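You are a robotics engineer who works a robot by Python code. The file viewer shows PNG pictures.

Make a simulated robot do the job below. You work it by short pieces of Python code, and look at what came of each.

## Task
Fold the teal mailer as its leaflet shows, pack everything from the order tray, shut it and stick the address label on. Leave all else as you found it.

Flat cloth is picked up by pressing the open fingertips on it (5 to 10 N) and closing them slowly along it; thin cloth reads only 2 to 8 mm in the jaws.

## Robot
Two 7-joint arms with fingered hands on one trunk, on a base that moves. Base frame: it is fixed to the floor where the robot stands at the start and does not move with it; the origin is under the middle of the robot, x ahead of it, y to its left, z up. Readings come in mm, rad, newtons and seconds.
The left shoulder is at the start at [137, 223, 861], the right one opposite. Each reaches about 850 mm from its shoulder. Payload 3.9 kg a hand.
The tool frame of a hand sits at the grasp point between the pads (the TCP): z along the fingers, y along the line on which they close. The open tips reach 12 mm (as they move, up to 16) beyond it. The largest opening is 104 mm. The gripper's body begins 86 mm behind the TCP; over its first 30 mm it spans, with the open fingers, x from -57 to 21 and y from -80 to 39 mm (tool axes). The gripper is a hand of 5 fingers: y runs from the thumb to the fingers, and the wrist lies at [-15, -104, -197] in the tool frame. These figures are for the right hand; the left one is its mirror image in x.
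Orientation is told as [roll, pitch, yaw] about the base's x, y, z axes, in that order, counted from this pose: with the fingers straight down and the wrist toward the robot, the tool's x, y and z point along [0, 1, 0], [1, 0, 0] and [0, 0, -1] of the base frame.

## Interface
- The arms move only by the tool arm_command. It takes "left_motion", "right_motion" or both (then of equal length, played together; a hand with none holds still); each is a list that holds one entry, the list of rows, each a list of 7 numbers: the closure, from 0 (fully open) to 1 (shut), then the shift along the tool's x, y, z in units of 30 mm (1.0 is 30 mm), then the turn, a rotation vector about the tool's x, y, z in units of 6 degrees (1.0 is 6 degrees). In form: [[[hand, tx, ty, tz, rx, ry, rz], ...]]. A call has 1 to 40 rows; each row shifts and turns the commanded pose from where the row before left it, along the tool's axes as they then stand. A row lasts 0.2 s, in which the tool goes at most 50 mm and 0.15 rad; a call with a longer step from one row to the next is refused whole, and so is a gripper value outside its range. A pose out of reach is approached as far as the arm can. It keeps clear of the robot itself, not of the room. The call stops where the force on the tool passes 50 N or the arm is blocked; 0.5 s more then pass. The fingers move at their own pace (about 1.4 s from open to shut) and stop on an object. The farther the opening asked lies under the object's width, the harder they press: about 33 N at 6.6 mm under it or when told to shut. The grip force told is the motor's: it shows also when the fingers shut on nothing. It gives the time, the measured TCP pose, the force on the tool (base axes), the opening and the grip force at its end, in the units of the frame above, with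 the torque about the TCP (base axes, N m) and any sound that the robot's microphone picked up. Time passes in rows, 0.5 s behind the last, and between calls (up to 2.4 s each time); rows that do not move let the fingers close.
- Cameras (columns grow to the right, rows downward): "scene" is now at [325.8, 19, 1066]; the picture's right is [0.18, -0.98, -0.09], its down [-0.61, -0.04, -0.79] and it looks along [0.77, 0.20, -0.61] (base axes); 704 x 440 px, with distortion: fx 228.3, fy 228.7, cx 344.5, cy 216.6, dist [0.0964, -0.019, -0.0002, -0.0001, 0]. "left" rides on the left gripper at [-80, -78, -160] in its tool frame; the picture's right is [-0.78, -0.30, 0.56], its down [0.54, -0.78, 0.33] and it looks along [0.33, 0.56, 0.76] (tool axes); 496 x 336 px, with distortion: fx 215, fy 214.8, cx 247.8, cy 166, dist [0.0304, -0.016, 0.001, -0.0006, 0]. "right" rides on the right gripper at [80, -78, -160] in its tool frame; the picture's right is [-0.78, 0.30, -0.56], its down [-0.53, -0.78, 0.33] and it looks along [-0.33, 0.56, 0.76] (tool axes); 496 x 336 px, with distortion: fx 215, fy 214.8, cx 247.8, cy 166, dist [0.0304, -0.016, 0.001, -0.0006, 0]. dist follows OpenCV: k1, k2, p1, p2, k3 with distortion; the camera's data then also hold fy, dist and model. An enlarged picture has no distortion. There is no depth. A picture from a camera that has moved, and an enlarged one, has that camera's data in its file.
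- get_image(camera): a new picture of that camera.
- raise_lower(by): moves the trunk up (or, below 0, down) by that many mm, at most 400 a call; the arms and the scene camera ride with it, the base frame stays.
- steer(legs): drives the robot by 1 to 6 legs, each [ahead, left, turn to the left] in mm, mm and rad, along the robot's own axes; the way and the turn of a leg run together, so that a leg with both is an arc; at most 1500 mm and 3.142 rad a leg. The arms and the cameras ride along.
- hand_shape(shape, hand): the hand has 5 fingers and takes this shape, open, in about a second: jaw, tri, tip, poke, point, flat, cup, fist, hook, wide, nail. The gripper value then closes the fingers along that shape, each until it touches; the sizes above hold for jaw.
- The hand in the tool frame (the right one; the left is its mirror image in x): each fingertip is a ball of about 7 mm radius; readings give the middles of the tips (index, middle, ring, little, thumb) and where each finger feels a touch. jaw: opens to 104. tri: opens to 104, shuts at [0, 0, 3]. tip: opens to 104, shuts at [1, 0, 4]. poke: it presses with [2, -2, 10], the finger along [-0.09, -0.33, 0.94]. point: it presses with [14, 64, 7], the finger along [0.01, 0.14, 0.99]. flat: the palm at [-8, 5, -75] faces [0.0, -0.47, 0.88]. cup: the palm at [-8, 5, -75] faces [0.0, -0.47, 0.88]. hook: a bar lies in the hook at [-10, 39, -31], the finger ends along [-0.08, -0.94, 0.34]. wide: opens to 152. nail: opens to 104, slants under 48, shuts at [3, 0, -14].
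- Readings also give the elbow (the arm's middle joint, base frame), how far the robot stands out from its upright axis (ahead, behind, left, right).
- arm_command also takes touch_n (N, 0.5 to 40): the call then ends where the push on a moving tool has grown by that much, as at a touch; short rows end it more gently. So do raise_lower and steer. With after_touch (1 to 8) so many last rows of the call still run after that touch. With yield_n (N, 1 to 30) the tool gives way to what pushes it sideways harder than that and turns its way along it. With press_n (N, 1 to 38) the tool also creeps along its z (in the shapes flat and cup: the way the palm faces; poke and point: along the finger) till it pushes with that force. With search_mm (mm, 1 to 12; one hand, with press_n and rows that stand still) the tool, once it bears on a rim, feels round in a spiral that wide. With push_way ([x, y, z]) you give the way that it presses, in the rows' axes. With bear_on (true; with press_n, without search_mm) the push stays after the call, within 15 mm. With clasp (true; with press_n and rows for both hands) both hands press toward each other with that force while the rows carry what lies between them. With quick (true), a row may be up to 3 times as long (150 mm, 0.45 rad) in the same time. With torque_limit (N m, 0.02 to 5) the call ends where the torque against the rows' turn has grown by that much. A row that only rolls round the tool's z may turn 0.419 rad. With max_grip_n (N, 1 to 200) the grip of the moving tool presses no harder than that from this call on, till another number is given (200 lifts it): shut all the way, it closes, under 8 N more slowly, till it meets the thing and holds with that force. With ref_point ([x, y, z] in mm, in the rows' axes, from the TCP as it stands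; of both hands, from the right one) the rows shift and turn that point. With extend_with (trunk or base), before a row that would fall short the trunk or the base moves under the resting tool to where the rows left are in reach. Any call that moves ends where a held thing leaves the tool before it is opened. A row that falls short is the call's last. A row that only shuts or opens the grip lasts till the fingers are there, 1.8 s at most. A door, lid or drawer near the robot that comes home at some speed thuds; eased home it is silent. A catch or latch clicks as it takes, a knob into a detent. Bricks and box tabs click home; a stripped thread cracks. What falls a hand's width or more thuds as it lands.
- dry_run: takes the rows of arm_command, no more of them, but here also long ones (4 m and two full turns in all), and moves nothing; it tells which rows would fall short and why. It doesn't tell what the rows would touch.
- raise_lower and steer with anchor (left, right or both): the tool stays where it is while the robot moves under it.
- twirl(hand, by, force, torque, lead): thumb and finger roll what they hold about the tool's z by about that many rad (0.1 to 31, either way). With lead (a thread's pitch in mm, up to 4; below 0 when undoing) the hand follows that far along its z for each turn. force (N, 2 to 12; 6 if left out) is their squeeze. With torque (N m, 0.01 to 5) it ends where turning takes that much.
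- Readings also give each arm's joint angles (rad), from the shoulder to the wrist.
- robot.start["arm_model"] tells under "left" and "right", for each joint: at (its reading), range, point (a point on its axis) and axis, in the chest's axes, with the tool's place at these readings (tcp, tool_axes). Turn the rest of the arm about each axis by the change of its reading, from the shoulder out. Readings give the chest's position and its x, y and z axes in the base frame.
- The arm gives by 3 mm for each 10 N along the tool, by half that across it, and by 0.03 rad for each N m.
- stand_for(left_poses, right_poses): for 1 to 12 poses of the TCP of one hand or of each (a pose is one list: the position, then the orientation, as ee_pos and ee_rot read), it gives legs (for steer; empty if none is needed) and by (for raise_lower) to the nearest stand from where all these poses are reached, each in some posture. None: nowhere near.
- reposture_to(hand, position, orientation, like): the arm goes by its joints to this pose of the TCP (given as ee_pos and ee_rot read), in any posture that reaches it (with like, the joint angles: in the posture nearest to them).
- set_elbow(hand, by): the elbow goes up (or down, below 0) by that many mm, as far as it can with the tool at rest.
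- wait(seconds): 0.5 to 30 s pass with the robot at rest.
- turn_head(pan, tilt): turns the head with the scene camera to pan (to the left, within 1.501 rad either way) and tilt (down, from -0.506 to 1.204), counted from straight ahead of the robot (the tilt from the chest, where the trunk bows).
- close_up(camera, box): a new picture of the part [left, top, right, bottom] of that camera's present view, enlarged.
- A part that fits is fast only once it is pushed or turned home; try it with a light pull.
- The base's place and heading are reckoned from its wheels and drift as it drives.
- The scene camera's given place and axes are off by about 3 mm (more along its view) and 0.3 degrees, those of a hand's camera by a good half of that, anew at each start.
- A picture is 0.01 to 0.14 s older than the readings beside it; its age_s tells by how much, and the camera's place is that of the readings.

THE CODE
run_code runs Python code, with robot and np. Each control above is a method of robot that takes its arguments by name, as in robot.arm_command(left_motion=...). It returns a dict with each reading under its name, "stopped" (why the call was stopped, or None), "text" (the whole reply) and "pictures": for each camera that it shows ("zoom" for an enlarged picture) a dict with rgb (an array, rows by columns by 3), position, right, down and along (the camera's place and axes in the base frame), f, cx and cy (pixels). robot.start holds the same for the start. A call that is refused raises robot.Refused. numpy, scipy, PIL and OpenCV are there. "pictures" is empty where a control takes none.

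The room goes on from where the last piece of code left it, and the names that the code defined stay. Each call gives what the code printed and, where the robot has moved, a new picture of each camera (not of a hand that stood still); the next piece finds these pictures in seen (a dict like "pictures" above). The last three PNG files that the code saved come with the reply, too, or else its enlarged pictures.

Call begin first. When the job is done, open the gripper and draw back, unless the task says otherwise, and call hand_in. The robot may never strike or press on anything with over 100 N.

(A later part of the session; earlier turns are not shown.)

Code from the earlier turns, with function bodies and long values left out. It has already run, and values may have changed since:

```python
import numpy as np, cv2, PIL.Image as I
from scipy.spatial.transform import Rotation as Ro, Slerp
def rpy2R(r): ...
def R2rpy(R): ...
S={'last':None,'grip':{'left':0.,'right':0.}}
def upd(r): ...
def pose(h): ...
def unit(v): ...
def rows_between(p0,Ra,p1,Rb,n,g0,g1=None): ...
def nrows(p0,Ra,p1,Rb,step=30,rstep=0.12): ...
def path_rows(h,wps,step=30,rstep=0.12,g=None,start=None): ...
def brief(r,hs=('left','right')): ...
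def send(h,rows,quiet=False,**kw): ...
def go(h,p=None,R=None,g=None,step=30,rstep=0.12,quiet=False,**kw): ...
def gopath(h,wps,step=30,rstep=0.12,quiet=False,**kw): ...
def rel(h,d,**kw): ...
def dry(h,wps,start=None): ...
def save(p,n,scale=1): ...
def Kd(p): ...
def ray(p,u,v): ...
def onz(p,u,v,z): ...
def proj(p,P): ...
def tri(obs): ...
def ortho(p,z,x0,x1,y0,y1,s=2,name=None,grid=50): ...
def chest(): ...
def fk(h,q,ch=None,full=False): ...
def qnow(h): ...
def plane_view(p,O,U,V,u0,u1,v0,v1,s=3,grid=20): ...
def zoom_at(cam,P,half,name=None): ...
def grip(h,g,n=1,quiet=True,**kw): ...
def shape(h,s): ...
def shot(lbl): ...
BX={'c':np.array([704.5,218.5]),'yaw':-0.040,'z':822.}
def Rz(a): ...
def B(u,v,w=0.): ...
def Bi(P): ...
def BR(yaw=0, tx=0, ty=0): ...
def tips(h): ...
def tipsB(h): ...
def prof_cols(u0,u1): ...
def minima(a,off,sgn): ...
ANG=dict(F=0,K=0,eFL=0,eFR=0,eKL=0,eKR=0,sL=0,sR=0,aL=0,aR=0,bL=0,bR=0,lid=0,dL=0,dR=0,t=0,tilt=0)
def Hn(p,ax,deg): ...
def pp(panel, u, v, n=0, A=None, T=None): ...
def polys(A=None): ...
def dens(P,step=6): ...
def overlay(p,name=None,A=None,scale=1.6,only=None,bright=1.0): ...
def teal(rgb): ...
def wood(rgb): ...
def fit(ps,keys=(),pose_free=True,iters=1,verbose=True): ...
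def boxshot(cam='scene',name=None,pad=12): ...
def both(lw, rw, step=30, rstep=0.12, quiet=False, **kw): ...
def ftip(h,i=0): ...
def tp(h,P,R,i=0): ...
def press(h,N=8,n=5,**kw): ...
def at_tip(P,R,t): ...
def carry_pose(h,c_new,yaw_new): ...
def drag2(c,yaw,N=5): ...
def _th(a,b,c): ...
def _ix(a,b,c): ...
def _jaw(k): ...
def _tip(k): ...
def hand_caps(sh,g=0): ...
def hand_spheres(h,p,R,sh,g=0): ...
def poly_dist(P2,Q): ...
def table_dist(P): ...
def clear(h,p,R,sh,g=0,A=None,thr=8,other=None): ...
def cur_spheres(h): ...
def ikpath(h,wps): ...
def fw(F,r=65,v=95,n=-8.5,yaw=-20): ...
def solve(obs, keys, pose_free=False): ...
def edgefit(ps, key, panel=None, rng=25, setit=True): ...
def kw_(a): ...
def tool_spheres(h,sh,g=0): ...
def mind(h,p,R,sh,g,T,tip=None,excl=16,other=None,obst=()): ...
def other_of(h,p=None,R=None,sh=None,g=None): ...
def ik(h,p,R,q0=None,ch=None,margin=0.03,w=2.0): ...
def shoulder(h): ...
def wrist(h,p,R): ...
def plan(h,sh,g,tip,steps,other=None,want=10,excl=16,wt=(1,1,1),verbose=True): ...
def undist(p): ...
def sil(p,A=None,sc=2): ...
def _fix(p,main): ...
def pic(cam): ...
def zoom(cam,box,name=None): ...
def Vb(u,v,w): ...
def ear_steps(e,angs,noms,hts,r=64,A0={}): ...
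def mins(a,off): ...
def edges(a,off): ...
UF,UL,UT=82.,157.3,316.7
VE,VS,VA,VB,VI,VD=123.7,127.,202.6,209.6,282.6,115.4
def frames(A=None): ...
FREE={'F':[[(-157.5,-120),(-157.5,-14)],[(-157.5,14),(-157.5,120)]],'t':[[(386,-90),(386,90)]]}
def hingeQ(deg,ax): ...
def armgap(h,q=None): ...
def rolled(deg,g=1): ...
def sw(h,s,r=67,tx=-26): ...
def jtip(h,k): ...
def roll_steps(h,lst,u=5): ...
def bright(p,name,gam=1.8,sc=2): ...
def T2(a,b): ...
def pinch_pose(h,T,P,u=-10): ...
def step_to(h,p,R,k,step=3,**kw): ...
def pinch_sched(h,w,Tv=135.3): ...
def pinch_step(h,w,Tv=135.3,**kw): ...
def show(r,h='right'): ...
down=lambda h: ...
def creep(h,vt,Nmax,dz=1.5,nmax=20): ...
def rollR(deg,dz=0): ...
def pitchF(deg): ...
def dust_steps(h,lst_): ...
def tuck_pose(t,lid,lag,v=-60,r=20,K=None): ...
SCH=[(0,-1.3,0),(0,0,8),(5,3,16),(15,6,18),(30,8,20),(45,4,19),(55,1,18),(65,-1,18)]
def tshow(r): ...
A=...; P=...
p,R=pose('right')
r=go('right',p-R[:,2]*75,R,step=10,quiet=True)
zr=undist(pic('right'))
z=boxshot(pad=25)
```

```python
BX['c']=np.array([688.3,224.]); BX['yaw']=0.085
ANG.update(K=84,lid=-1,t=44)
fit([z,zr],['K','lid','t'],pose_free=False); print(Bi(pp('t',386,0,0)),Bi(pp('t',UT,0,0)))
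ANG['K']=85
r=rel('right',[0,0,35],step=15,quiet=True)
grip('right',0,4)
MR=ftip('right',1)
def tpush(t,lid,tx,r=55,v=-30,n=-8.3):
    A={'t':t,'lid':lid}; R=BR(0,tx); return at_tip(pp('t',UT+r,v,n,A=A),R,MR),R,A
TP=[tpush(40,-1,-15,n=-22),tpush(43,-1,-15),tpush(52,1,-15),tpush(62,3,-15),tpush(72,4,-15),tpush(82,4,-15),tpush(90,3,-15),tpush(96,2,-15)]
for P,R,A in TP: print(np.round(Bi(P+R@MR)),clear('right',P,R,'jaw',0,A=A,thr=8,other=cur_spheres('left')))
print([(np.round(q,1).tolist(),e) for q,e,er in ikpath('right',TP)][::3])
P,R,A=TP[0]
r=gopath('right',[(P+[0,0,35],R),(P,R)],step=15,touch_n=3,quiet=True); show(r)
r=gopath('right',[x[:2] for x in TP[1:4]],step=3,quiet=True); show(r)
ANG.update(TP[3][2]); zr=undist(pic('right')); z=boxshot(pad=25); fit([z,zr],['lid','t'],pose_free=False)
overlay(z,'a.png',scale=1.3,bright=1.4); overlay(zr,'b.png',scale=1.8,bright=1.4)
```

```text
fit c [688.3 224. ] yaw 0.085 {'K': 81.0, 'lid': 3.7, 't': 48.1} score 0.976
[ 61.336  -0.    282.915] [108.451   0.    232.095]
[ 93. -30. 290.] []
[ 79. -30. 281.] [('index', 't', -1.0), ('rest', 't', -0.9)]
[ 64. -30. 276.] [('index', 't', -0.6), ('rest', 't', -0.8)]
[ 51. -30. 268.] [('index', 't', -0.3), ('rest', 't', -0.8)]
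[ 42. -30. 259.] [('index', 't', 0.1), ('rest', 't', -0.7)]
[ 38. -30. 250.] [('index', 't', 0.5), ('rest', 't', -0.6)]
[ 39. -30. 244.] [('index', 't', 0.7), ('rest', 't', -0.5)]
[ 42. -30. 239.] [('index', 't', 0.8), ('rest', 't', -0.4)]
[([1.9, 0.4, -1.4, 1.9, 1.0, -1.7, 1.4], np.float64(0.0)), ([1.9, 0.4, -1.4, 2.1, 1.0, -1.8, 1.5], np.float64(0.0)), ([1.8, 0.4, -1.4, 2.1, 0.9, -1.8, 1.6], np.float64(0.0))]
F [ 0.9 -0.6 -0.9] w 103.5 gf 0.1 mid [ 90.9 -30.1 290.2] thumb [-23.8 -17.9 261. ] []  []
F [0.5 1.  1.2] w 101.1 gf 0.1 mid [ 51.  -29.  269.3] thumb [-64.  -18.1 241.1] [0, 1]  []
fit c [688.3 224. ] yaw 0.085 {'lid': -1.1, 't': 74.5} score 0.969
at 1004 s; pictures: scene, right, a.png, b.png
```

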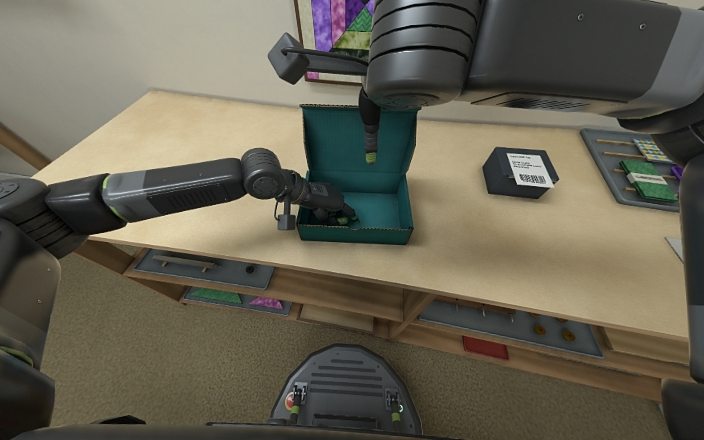

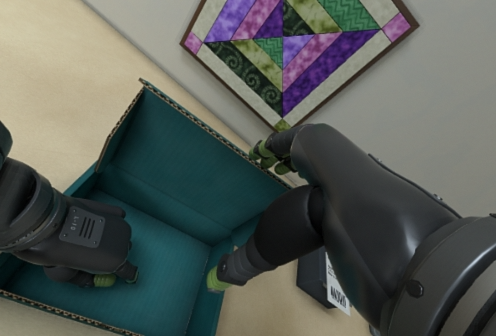

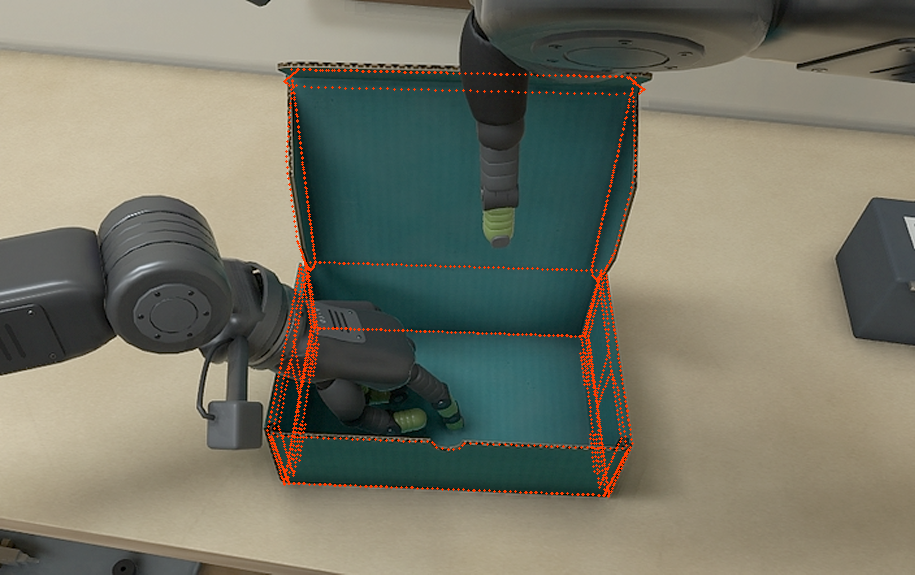

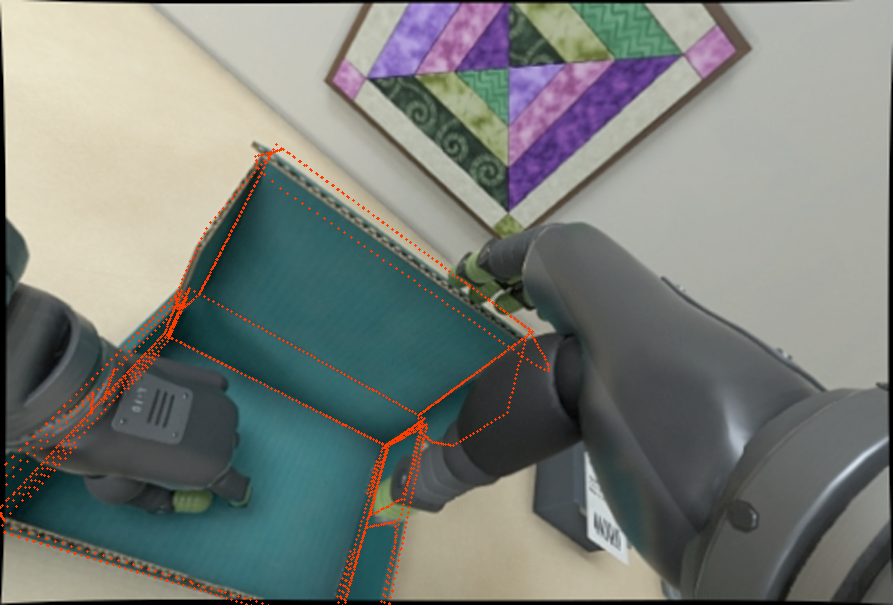

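```python
def edge2(ps,keys=('lid','t'),panels=('t','dL','dR'),rng=(12,20),st=(1,1.5)):
    M=[]
    for p in ps:
        a=p['rgb'].astype('f4')+4; q=np.clip(a[...,0]/a[...,1],0.3,1.1); s=max(1,p['f']/330)
        g=a.mean(2); hf=np.abs(np.log(cv2.GaussianBlur(g,(0,0),0.5*s))-np.log(cv2.GaussianBlur(g,(0,0),1.5*s)))
        M.append(cv2.GaussianBlur(q,(0,0),0.9*s)-cv2.GaussianBlur(q,(0,0),3*s)+1.5*cv2.GaussianBlur(hf,(0,0),1.0*s))
    UV={pn:np.vstack([np.linspace(a,b,max(3,int(np.hypot(a[0]-b[0],a[1]-b[1])/4))) for L in FREE[pn] for a,b in zip(L[:-1],L[1:])]) for pn in panels}
    O=B(0,0,-1); Rb=Rz(BX['yaw'])
    def sc(x):
        T=frames(dict(zip(keys,x)))
        P=np.vstack([(np.c_[uv,np.zeros(len(uv)),np.ones(len(uv))]@T[pn].T)[:,:3]@Rb.T+O for pn,uv in UV.items()]); tot=0
        for p,m in zip(ps,M):
            q=proj(p,P).astype('f4'); tot+=cv2.remap(m,q[:,:1].copy(),q[:,1:].copy(),cv2.INTER_LINEAR).mean()
        return tot
    G=[(a,b) for a in np.arange(ANG[keys[0]]-rng[0],ANG[keys[0]]+rng[0]+.01,st[0]) for b in np.arange(ANG[keys[1]]-rng[1],ANG[keys[1]]+rng[1]+.01,st[1])]
    x=max(G,key=sc); G=[(x[0]+a,x[1]+b) for a in np.arange(-1,1.01,.25) for b in np.arange(-2,2.01,.5)]; x=max(G,key=sc)
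    ANG.update(dict(zip(keys,map(float,x)))); print(dict(zip(keys,np.round(x,1))),round(float(sc(x)),3))
ANG.update(lid=3,t=62); edge2([z,zr])
r=gopath('right',[x[:2] for x in TP[4:6]],step=3,quiet=True); show(r)
ANG.update(TP[5][2]); zr=undist(pic('right')); z=boxshot(pad=25); edge2([z,zr])
r=gopath('right',[x[:2] for x in TP[6:]],step=3,quiet=True); show(r)
ANG.update(TP[-1][2]); zr=undist(pic('right')); z=boxshot(pad=25); edge2([z,zr])
overlay(z,'a.png',scale=1.3,bright=1.4); overlay(zr,'b.png',scale=1.8,bright=1.4)
```

```text
{'lid': np.float64(2.2), 't': np.float64(59.0)} 0.578
F [-0.2  0.   2.8] w 100.5 gf 0.1 mid [ 35.6 -30.  253.2] thumb [-76.3 -19.  223.7] [0, 1]  []
{'lid': np.float64(6.0), 't': np.float64(78.5)} 0.495
F [-0.7 -0.6  4.4] w 100.8 gf 0.0 mid [ 41.6 -30.8 239.2] thumb [-72.7 -18.2 210.2] [0, 1]  []
{'lid': np.float64(0.8), 't': np.float64(74.0)} 0.432
at 1008 s; pictures: scene, right, left, a.png, b.png
```

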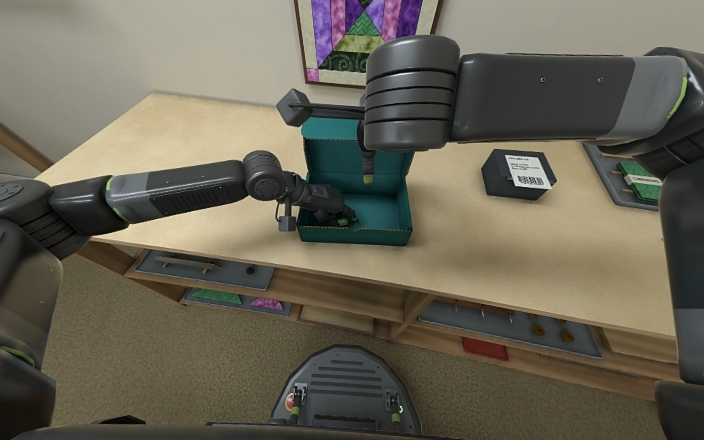

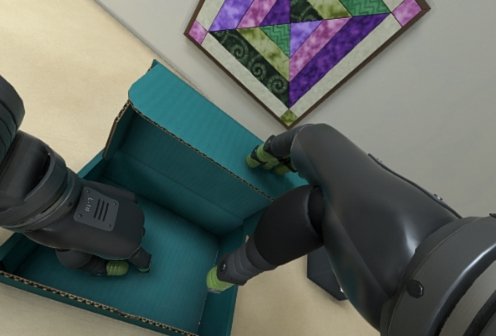

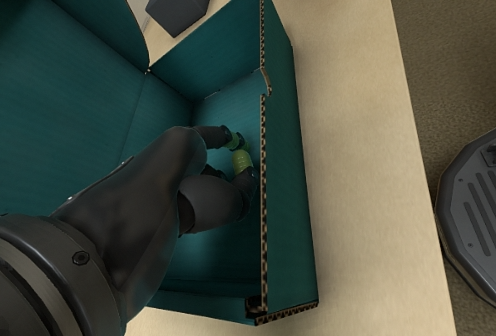

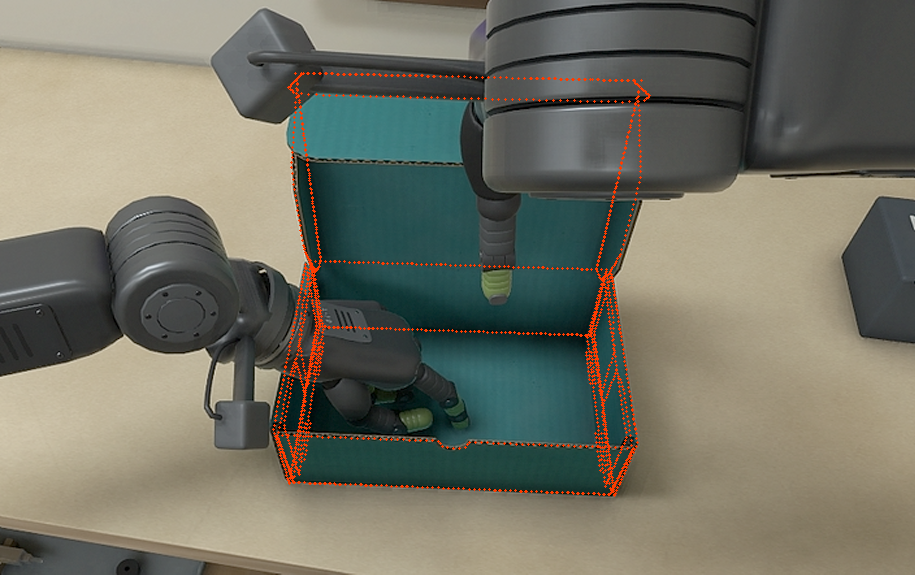

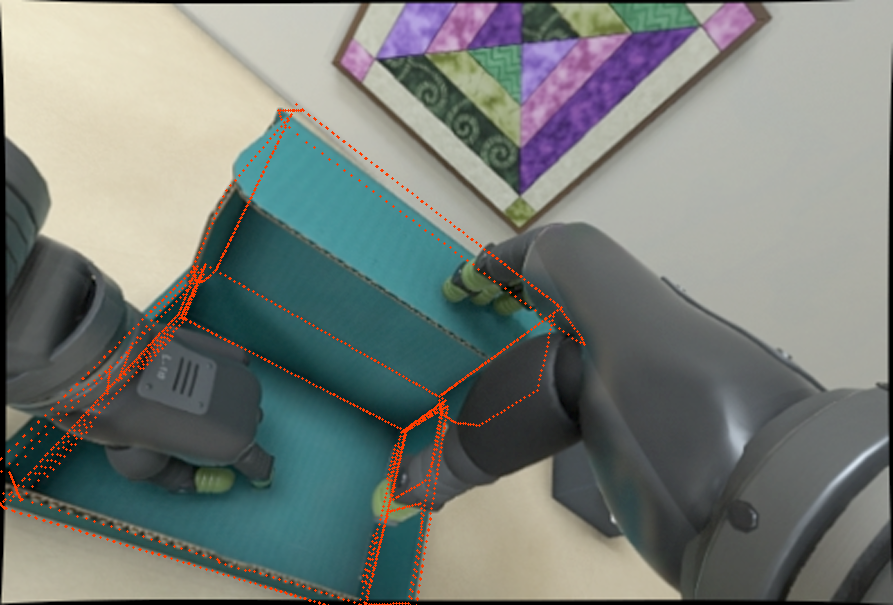

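```python
ANG.update(lid=6,t=96)
solve([(zr,247/1.8,197/1.8,'t',386,90),(zr,279/1.8,110/1.8,'lid',UT,VD),(z,313/1.3,159/1.3,'t',386,90)],['lid','t'])
overlay(zr,'b.png',scale=1.8,bright=1.4)
r=gopath('right',[x[:2] for x in TP[::-1][1:]],step=4,quiet=True); show(r)
r=rel('right',[0,0,30],step=15,quiet=True)
r=go('right',B(-30,-260,300),BR(45,-10),step=30,quiet=True)
r=rel('left',[0,0,15],step=6,quiet=True)
r=rel('left',Vb(-15,10,110),step=20,quiet=True)
r=rel('left',Vb(-30,170,40),step=25,quiet=True)
ANG.update(lid=0,t=60)
z=boxshot(pad=25); zl=undist(pic('left')); zr=undist(pic('right')); fit([z,zl,zr],['K','lid','t'])
overlay(z,'a.png',scale=1.3,bright=1.4); overlay(zl,'c.png',scale=1.8,bright=1.4)
```

```text
c [688.3 224. ] yaw 0.085 {'lid': 8.9, 't': 86.3} res [5.7 3.1 1.6]
F [ 1.   0.5 -0.4] w 103.3 gf 0.1 mid [ 94.2 -28.4 288.9] thumb [-20.6 -17.5 260.9] []  []
fit c [687.816 225.711] yaw 0.0769 {'K': 85.3, 'lid': 1.5, 't': 64.7} score 0.988
at 1022 s; pictures: scene, right, left, b.png, a.png, c.png
```

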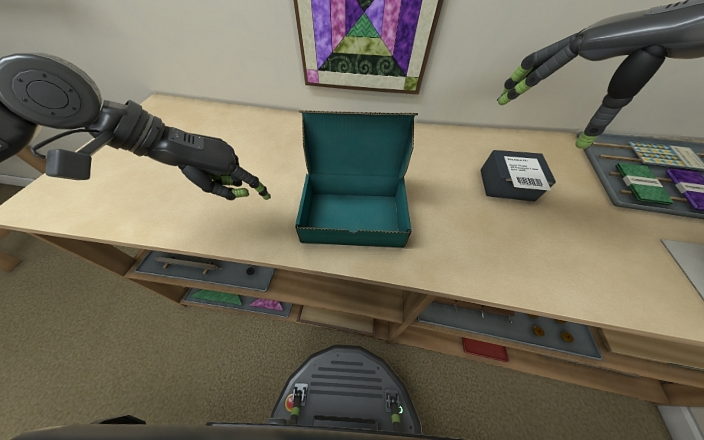

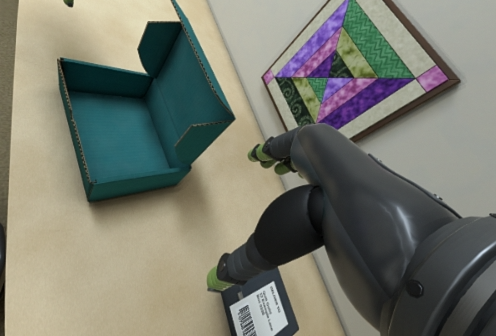

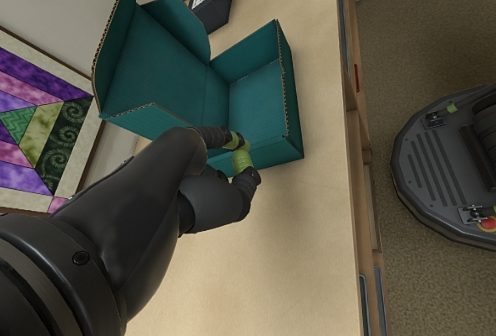

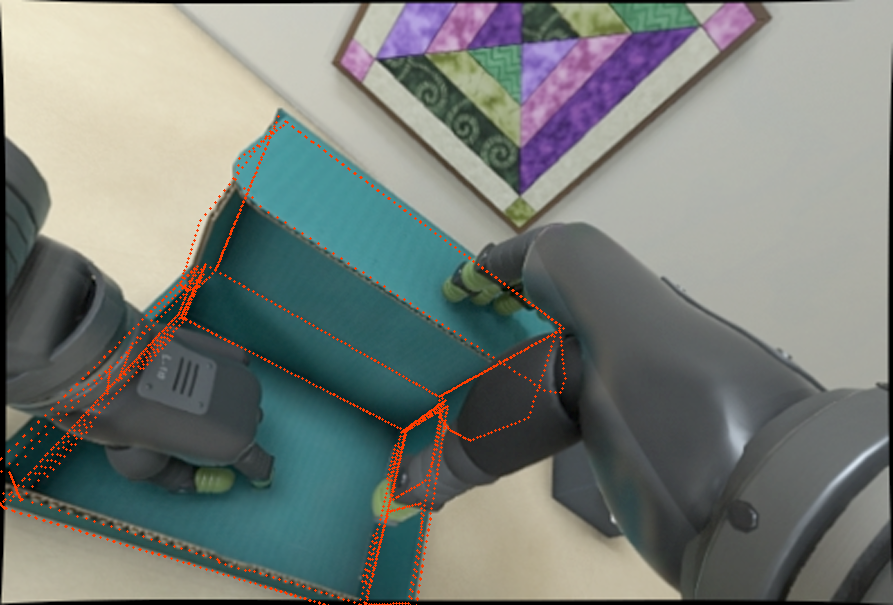

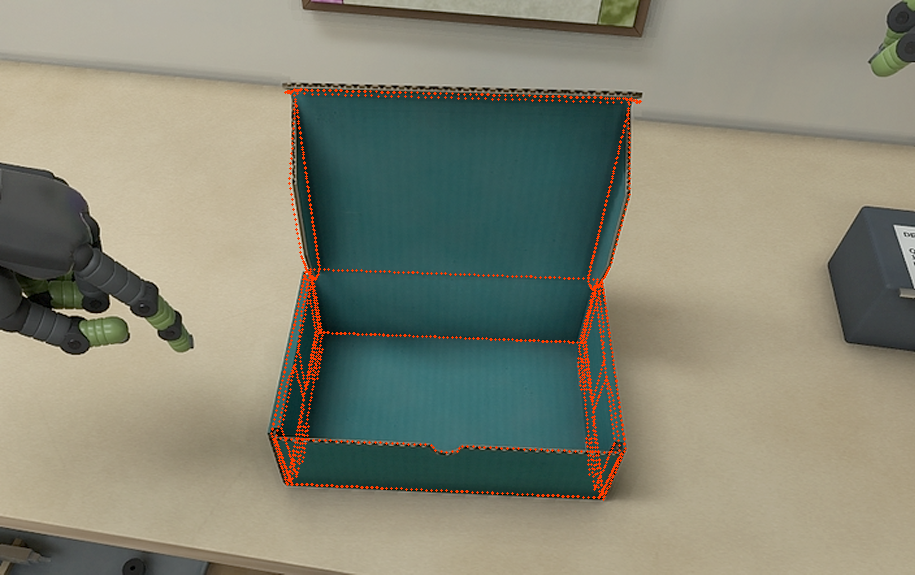

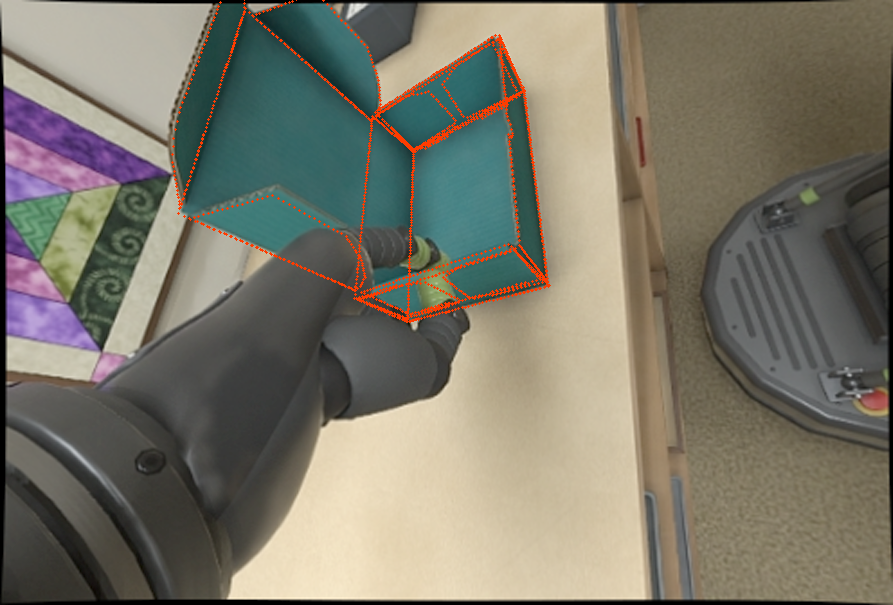

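```python
open('lib.py','a').write('''
# (edge2, tuck_pose, dust_steps are defined in the session)
''')
BOX0=(BX['c'].copy(),BX['yaw'])
r=upd(robot.raise_lower(by=160)); print(r['chest position'],r['trunk travel left (down, up)'])
shape('left','jaw')
RL=rpy2R([0,0,-1.2]); RR=rpy2R([0,0,1.1])
pl=np.array([620,400,1220.]); pr=np.array([620,-20,1260.])
print(ikpath('left',[(pl,RL)]),ikpath('right',[(pr,RR)]))
r=both([(pl,RL)],[(pr,RR)],quiet=True); print(r['left_elbow'],r['right_elbow'],r['stands out'])
r=upd(robot.turn_head(pan=-0.85,tilt=0.6))
p=pic('scene'); save(p,'a.png',1.6); print(p['position'])
```

```text
[188.9, 187.0, 1275.1] [-391.0, 0.0]
[(array([ 1.35,  0.85, -0.79,  1.8 ,  1.79, -1.59, -0.31]), np.float64(0.0), np.float64(0.0))] [(array([ 1.33,  1.01, -0.61,  1.91,  1.8 , -1.68, -0.09]), np.float64(0.0), np.float64(0.0))]
[413.2, 666.7, 1240.1] [443.3, -290.2, 1248.2] [484.0, 300.0, 540.0, 577.0]
[ 272.4  126.3 1506. ]
at 1031 s; pictures: scene, right, left, a.png
```

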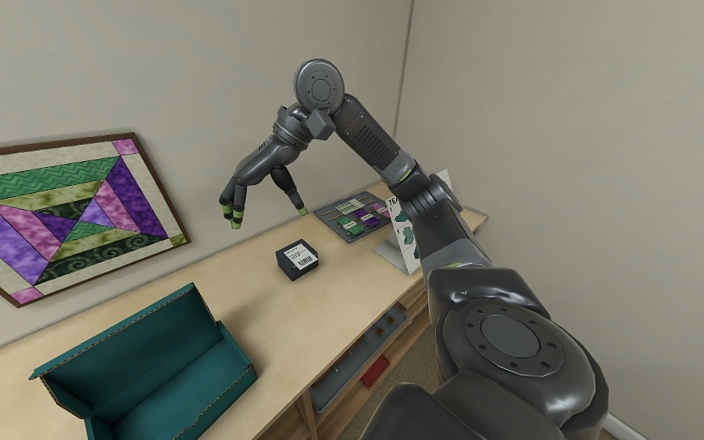

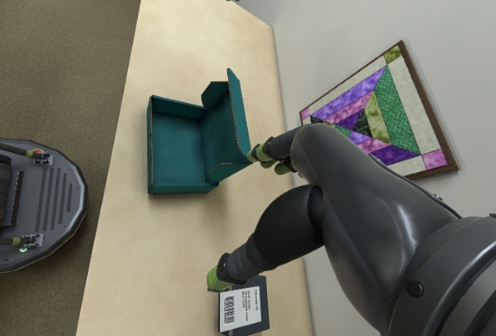

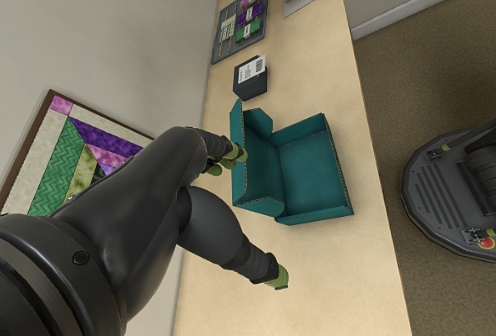

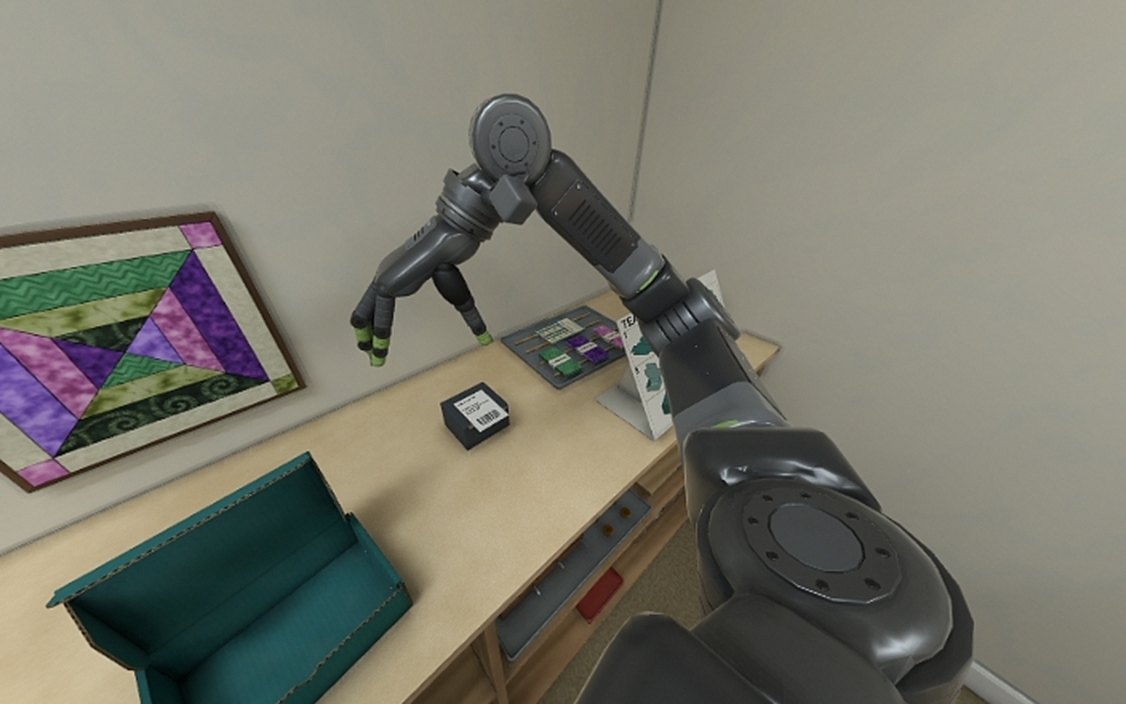

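```python
print('wall foot',onz(p,1010/1.6,702/1.6,0),'bench corner',onz(p,780/1.6,347/1.6,820),onz(p,612/1.6,291/1.6,820))
def drive(x,y,hd=None,**kw):
    X,Y,H=S['last']['robot x, y, heading']; hd=H if hd is None else hd
    d=Rz(-H)[:2,:2]@np.array([x-X,y-Y]); legs=[]
    if abs(hd-H)>0.004:
        legs=[[0,0,float(hd-H)]]; d=Rz(-hd)[:2,:2]@np.array([x-X,y-Y])
    legs.append([float(d[0]),float(d[1]),0])
    r=upd(robot.steer(legs=legs,**kw)); print('base',r['robot x, y, heading'],r['stopped']); return r
r=drive(205,-300,-0.04)
r=upd(robot.turn_head(pan=-0.4,tilt=0.72))
p=pic('scene'); save(p,'a.png',1.6)
z1=zoom_at('scene',[960,-650,830],260,'b.png')
```

```text
wall foot [ -383.203 -1084.709     0.   ] bench corner [  465.649 -1081.195   820.   ] [ 1085.845 -1024.529   820.   ]
base [212.8, -297.1, -0.027] None
at 1042 s; pictures: scene, right, left, a.png, b.png
```

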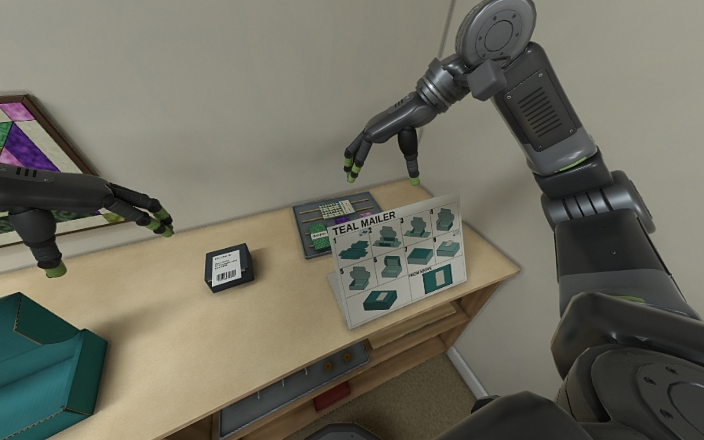

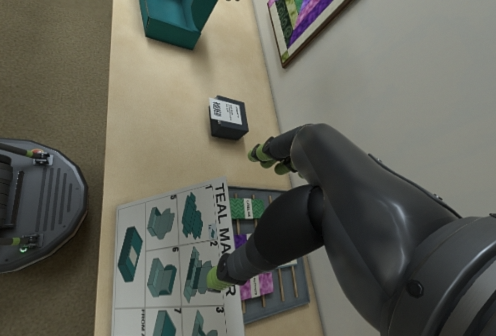

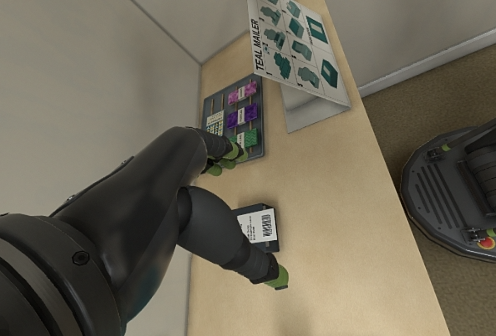

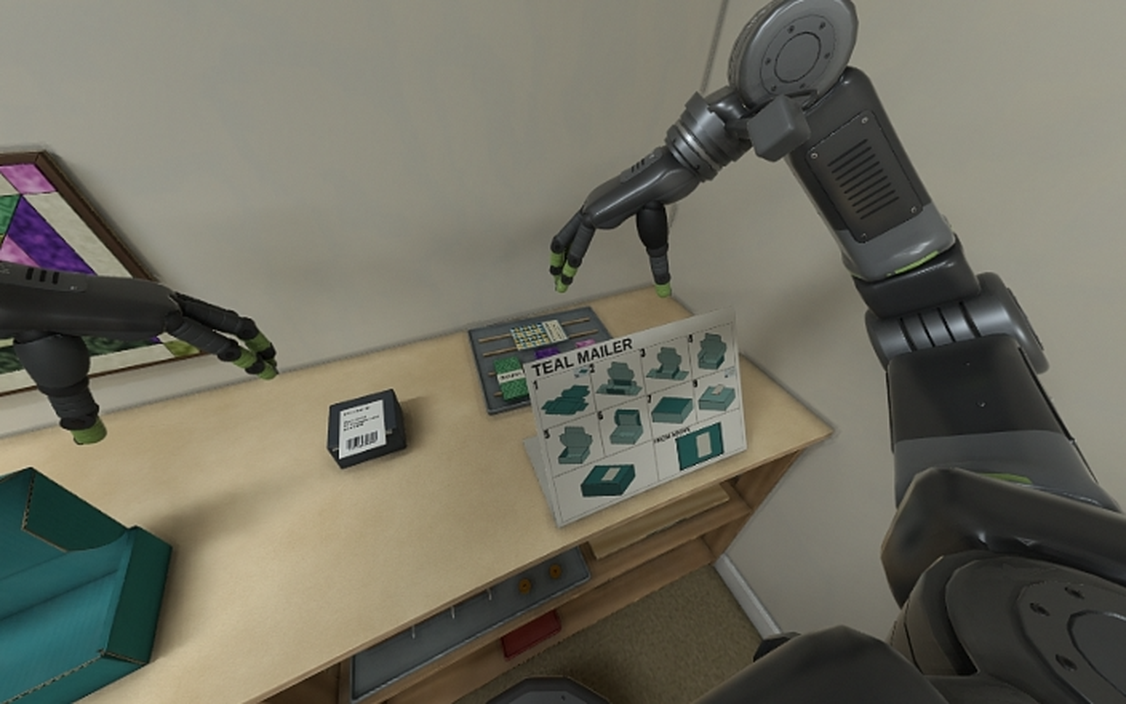

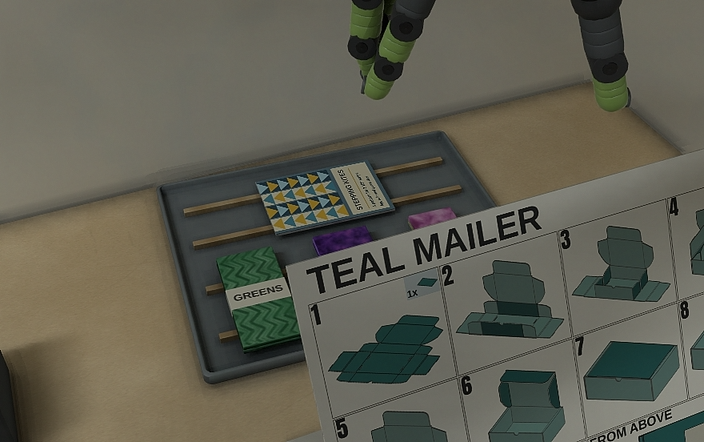

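```python
zs=zoom('scene',[322,188,474,334]); bright(zs,'a.png',1.5,2)
zl=zoom('left',[185,0,365,165]); bright(zl,'b.png',1.5,2)
zr=zoom('right',[100,170,330,336]); bright(zr,'c.png',1.5,2)
print(zs['rgb'].shape,zl['rgb'].shape,zr['rgb'].shape)
```

```text
(442, 704, 3) (331, 496, 3) (331, 496, 3)
at 1047 s; pictures: a.png, b.png, c.png
```

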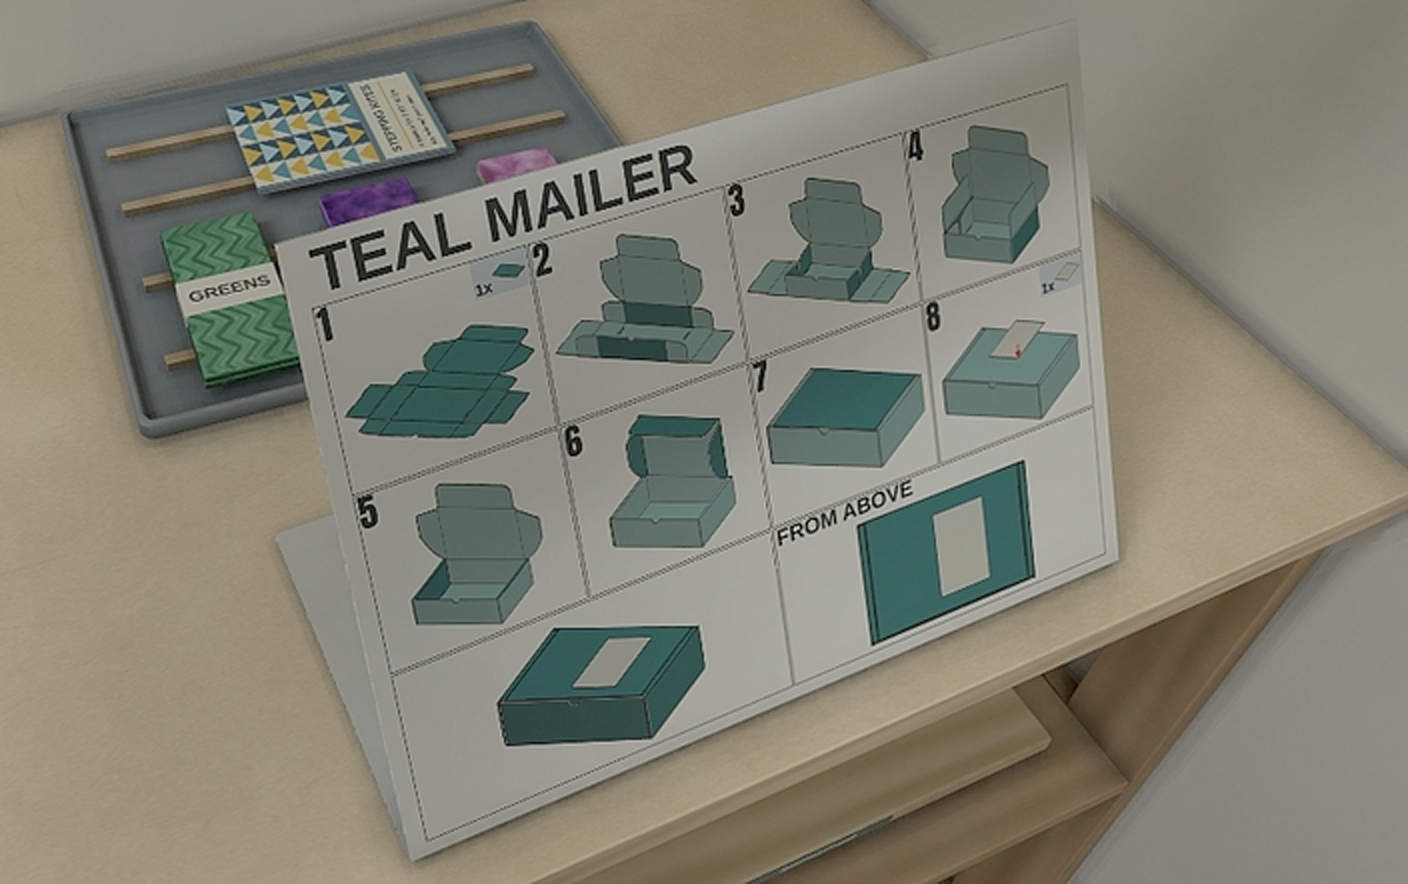

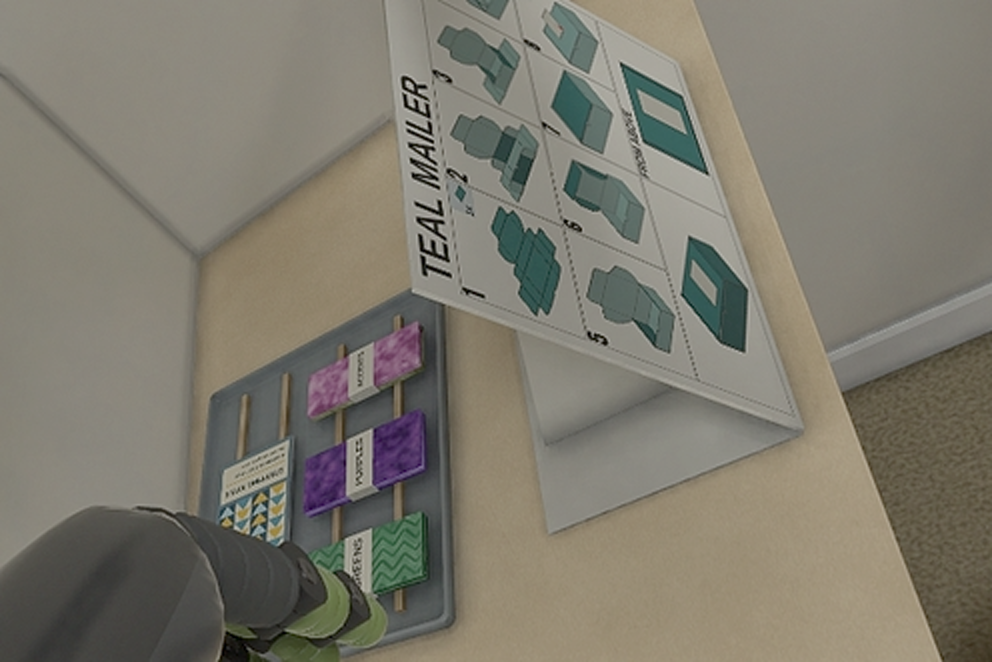

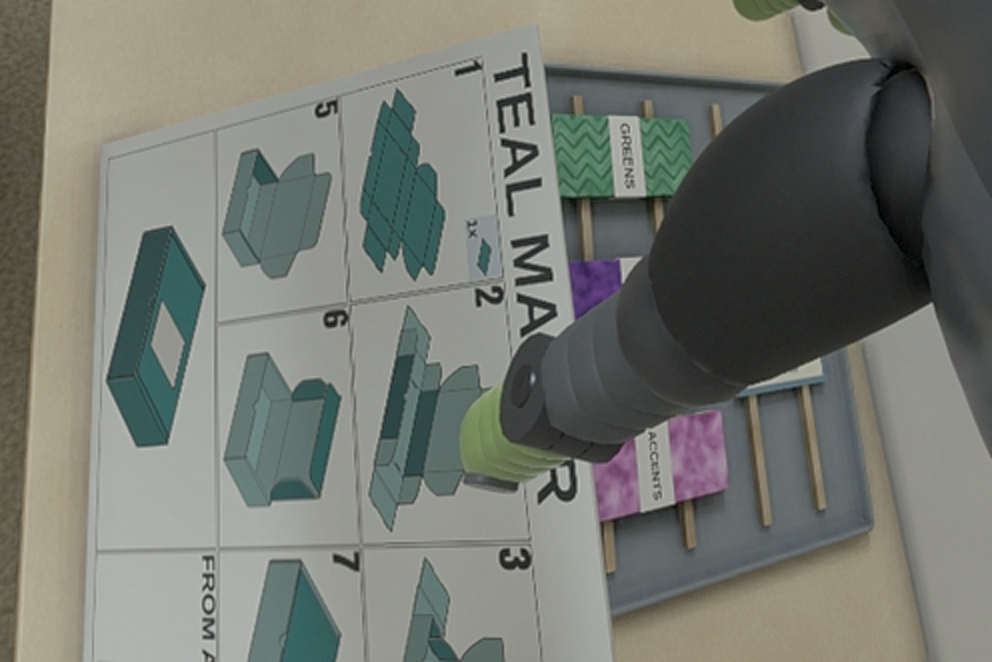

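```python
def T3(*obs):
    X,res=tri([(p,(c+0.5)/2-0.5,(r_+0.5)/2-0.5) for p,c,r_ in obs]); return np.round(X,1),np.round(res,1)
print('leaflet top-left',T3((zs,275,242),(zl,413,292),(zr,538,24)))
print('leaflet bottom-left',T3((zs,412,860),(zl,803,431),(zr,102,144)))
print('foot back-left',T3((zs,276,540),(zl,549,533)))
print('top right', onz(zs,1075/2,20/2,1120), 'bottom right',onz(zs,1118/2,560/2,820))
print('green near-left top',T3((zs,205,377),(zl,428,577)))
print('green far-left',T3((zs,161,228),(zr,688,120)))
print('accents far-right',T3((zs,546,148),(zl,308,377),(zr,728,489)))
print('accents far-left',T3((zs,477,162),(zl,309,417),(zr,722,411)))
print('purple far-left',T3((zs,320,196),(zl,304,511)),'far right',T3((zs,405,178),(zl,303,460)))
print('card near-right',T3((zs,453,148),(zl,293,437)),'far-right',T3((zs,409,69),(zl,219,473),(zr,822,379)))
print('tray near-left',T3((zs,148,430),(zl,450,622)),'tray far right',T3((zs,535,22),(zl,210,394),(zr,872,530)))
print('rail end',T3((zs,168,357),(zl,401,608),(zr,577,98)),'rail far right end',T3((zs,532,65),(zl,246,395),(zr,822,508)))
print('wall foot',onz(zs,0,127/2,820),onz(zs,520/2,0,820),onz(zl,198/2,255/2,820), onz(zs,1400/2,485/2,820))
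```

```text
leaflet top-left (array([ 681.6, -468.1, 1082.6]), array([0.2, 0.5, 0.6]))
leaflet bottom-left (array([ 528.1, -462. ,  823.6]), array([2.5, 3.8, 1.5]))
foot back-left (array([ 719.6, -470.3,  818.9]), array([3.4, 3.4]))
top right [ 627.874 -841.795 1120.   ] bottom right [ 509.168 -886.057  820.   ]
green near-left top (array([ 825.1, -466.5,  840.3]), array([1.2, 1.2]))
green far-left (array([ 956.8, -482.2,  844.8]), array([0., 0.]))
accents far-right (array([ 932.1, -762.1,  837. ]), array([2.1, 3.5, 1.4]))
accents far-left (array([ 936.4, -708.6,  838.8]), array([1.4, 0.6, 0.9]))
purple far-left (array([ 945. , -591.9,  843.2]), array([1.2, 1.2])) far right (array([ 943.9, -655.8,  839.1]), array([2.9, 2.9]))
card near-right (array([ 964.2, -704.1,  830.7]), array([0.6, 0.6])) far-right (array([1067.9, -716.2,  826.3]), array([1.9, 4.4, 3.7]))
tray near-left (array([ 817.2, -426.7,  823.4]), array([1., 1.])) tray far right (array([1079.9, -836.5,  829.8]), array([2.2, 3.7, 1.5]))
rail end (array([ 858.2, -453.8,  831.3]), array([0.5, 0. , 0.5])) rail far right end (array([1029.3, -805.3,  828.5]), array([0.7, 0.8, 0.7]))
wall foot [1136.09 -412.56  820.  ] [1120.136 -846.551  820.   ] [ 1118.232 -1119.129   820.   ] [  478.265 -1073.18    820.   ]
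at 1047 s; pictures: none, as the robot has not moved
```

```python
print(S['last']['chest position'],S['last']['chest axes'],S['last']['robot x, y, heading'])
LF=np.array([[528,-462,822],[682,-468,1083],[664,-890,1083],[509,-886,822.]])
LFP=np.array([LF[0]*(1-a)*(1-b)+LF[1]*a*(1-b)+LF[2]*a*b+LF[3]*(1-a)*b for a in np.linspace(0,1,16) for b in np.linspace(0,1,22)])
def leafgap(h,q,ch=None):
    pts=fk(h,q,ch,full=True)[2]; Ps=np.vstack([np.linspace(pts[1],pts[3],10),np.linspace(pts[3],pts[5],10)])
    return float(np.linalg.norm(Ps[:,None]-LFP[None],axis=2).min()-55),pts[3]
def chest_at(x,y,hd,z):
    pit=np.interp(z,[1112,1275],[0.0975,0.0]); dx=np.interp(z,[1112,1275],[0,-26])
    return np.array([x,y,z])+Rz(hd)@[dx,0,0],Rz(hd)@Ro.from_euler('y',pit).as_matrix()
IT={'green':((890,-508,835),-1.55),'purple':((880,-620,835),-1.6),'accents':((870,-735,835),-1.6),'card':((1018,-635,832),-0.04)}
for y,hd,zc in [(-300,-0.6,1112),(-380,-0.6,1112),(-380,-0.8,1112),(-450,-0.6,1112),(-450,-0.8,1112),(-450,-0.8,1200),(-500,-0.6,1180)]:
    ch=chest_at(228,y,hd,zc); o=[]; q=qnow('left')
    for k,(P,yw) in IT.items():
        q,e,er=ik('left',np.array(P,float),rpy2R([0,0,yw]),q,ch); g,el=leafgap('left',q,ch); o.append((k,round(e),round(q[3],1),round(g),np.round(el).tolist()))
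    print(y,hd,zc,o)
```

```text
[184.0, -296.8, 1275.8] [[0.9996, -0.0295, -0.0013], [0.0295, 0.9996, 0.0003], [0.0013, -0.0004, 1.0]] [212.9, -297.1, -0.027]
-300 -0.6 1112 [('green', 0, np.float64(0.9), 158, [694.0, -184.0, 1011.0]), ('purple', 8, np.float64(0.1), 39, [646.0, -330.0, 1068.0]), ('accents', 55, np.float64(0.1), -20, [615.0, -366.0, 1068.0]), ('card', 64, np.float64(0.1), 3, [627.0, -353.0, 1065.0])]
-380 -0.6 1112 [('green', 0, np.float64(1.1), 158, [692.0, -188.0, 999.0]), ('purple', 0, np.float64(0.8), 82, [689.0, -297.0, 1016.0]), ('accents', 17, np.float64(0.1), -39, [636.0, -424.0, 1069.0]), ('card', 27, np.float64(0.1), -23, [645.0, -412.0, 1066.0])]
-380 -0.8 1112 [('green', 0, np.float64(1.3), 166, [715.0, -167.0, 1008.0]), ('purple', 0, np.float64(1.1), 108, [723.0, -270.0, 1001.0]), ('accents', 0, np.float64(0.6), 20, [697.0, -396.0, 1028.0]), ('card', 0, np.float64(0.4), 10, [698.0, -405.0, 1053.0])]
-450 -0.6 1112 [('green', 0, np.float64(1.2), 152, [681.0, -199.0, 998.0]), ('purple', 0, np.float64(1.0), 90, [694.0, -294.0, 1000.0]), ('accents', 0, np.float64(0.6), -4, [676.0, -415.0, 1029.0]), ('card', 0, np.float64(0.3), -24, [672.0, -436.0, 1060.0])]
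-450 -0.8 1112 [('green', 0, np.float64(1.4), 158, [699.0, -179.0, 1032.0]), ('purple', 0, np.float64(1.3), 106, [722.0, -271.0, 1007.0]), ('accents', 0, np.float64(1.0), 45, [721.0, -379.0, 1008.0]), ('card', 0, np.float64(0.9), 44, [724.0, -381.0, 1018.0])]
-450 -0.8 1200 [('green', 0, np.float64(1.3), 148, [688.0, -195.0, 1080.0]), ('purple', 0, np.float64(1.1), 82, [701.0, -287.0, 1061.0]), ('accents', 0, np.float64(0.7), -2, [691.0, -403.0, 1069.0]), ('card', 0, np.float64(0.5), -6, [695.0, -415.0, 1089.0])]
-500 -0.6 1180 [('green', 0, np.float64(1.1), 132, [658.0, -225.0, 1048.0]), ('purple', 0, np.float64(1.0), 64, [674.0, -312.0, 1043.0]), ('accents', 0, np.float64(0.6), -26, [667.0, -425.0, 1061.0]), ('card', 0, np.float64(0.3), -41, [669.0, -449.0, 1091.0])]
at 1047 s; pictures: none, as the robot has not moved
```

```python
for x,y,hd,zc in [(205,-280,-1.0,1112),(205,-330,-1.0,1112),(205,-380,-1.0,1112),(205,-330,-1.2,1112),(205,-280,-1.2,1112),(205,-330,-1.0,1180),(190,-330,-1.1,1150)]:
    ch=chest_at(x,y,hd,zc); o=[]; q=qnow('left')
    for k,(P,yw) in IT.items():
        q,e,er=ik('left',np.array(P,float),rpy2R([0,0,yw]),q,ch); g,el=leafgap('left',q,ch); o.append((k,round(e),round(float(q[3]),1),round(g)))
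    print(x,y,hd,zc,o,np.round(q,1))
pl_=pic('left'); pr_=pic('right')
a=ortho(pl_,200,-200,600,-700,100,s=0.8,grid=100); b=ortho(pr_,200,-200,600,-700,100,s=0.8,grid=100)
I.fromarray(np.hstack([a,b])).save('a.png')
```

```text
205 -280 -1.0 1112 [('green', 0, 1.2, 169), ('purple', 0, 0.9, 101), ('accents', 15, 0.1, -24), ('card', 23, 0.1, -9)] [ 1.5  0.4 -1.2  0.1  0.7 -1.   0.9]
205 -330 -1.0 1112 [('green', 0, 1.3, 167), ('purple', 0, 1.1, 107), ('accents', 0, 0.5, 8), ('card', 0, 0.1, -28)] [ 1.5  0.4 -1.4  0.1  1.  -1.   0.8]
205 -380 -1.0 1112 [('green', 0, 1.4, 162), ('purple', 0, 1.2, 107), ('accents', 0, 0.9, 41), ('card', 0, 0.7, 39)] [ 1.4  0.7 -1.2  0.7  0.7 -1.2  1. ]
205 -330 -1.2 1112 [('green', 0, 1.5, 161), ('purple', 0, 1.3, 106), ('accents', 0, 0.9, 21), ('card', 0, 0.8, 26)] [ 1.   0.7 -0.1  0.8  0.1 -1.3  0.8]
205 -280 -1.2 1112 [('green', 0, 1.4, 170), ('purple', 0, 1.1, 115), ('accents', 0, 0.6, 27), ('card', 0, 0.4, 15)] [ 1.5  0.7 -1.4  0.4  1.  -1.1  1. ]
205 -330 -1.0 1180 [('green', 0, 1.2, 160), ('purple', 0, 0.9, 88), ('accents', 8, 0.1, -38), ('card', 17, 0.1, -28)] [ 1.3  0.4 -1.1  0.1  0.6 -0.9  0.9]
190 -330 -1.1 1150 [('green', 0, 1.3, 160), ('purple', 0, 1.0, 94), ('accents', 0, 0.4, -14), ('card', 4, 0.1, -41)] [ 1.4  0.5 -1.2  0.1  0.9 -0.9  0.8]
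at 1050 s; pictures: a.png
```

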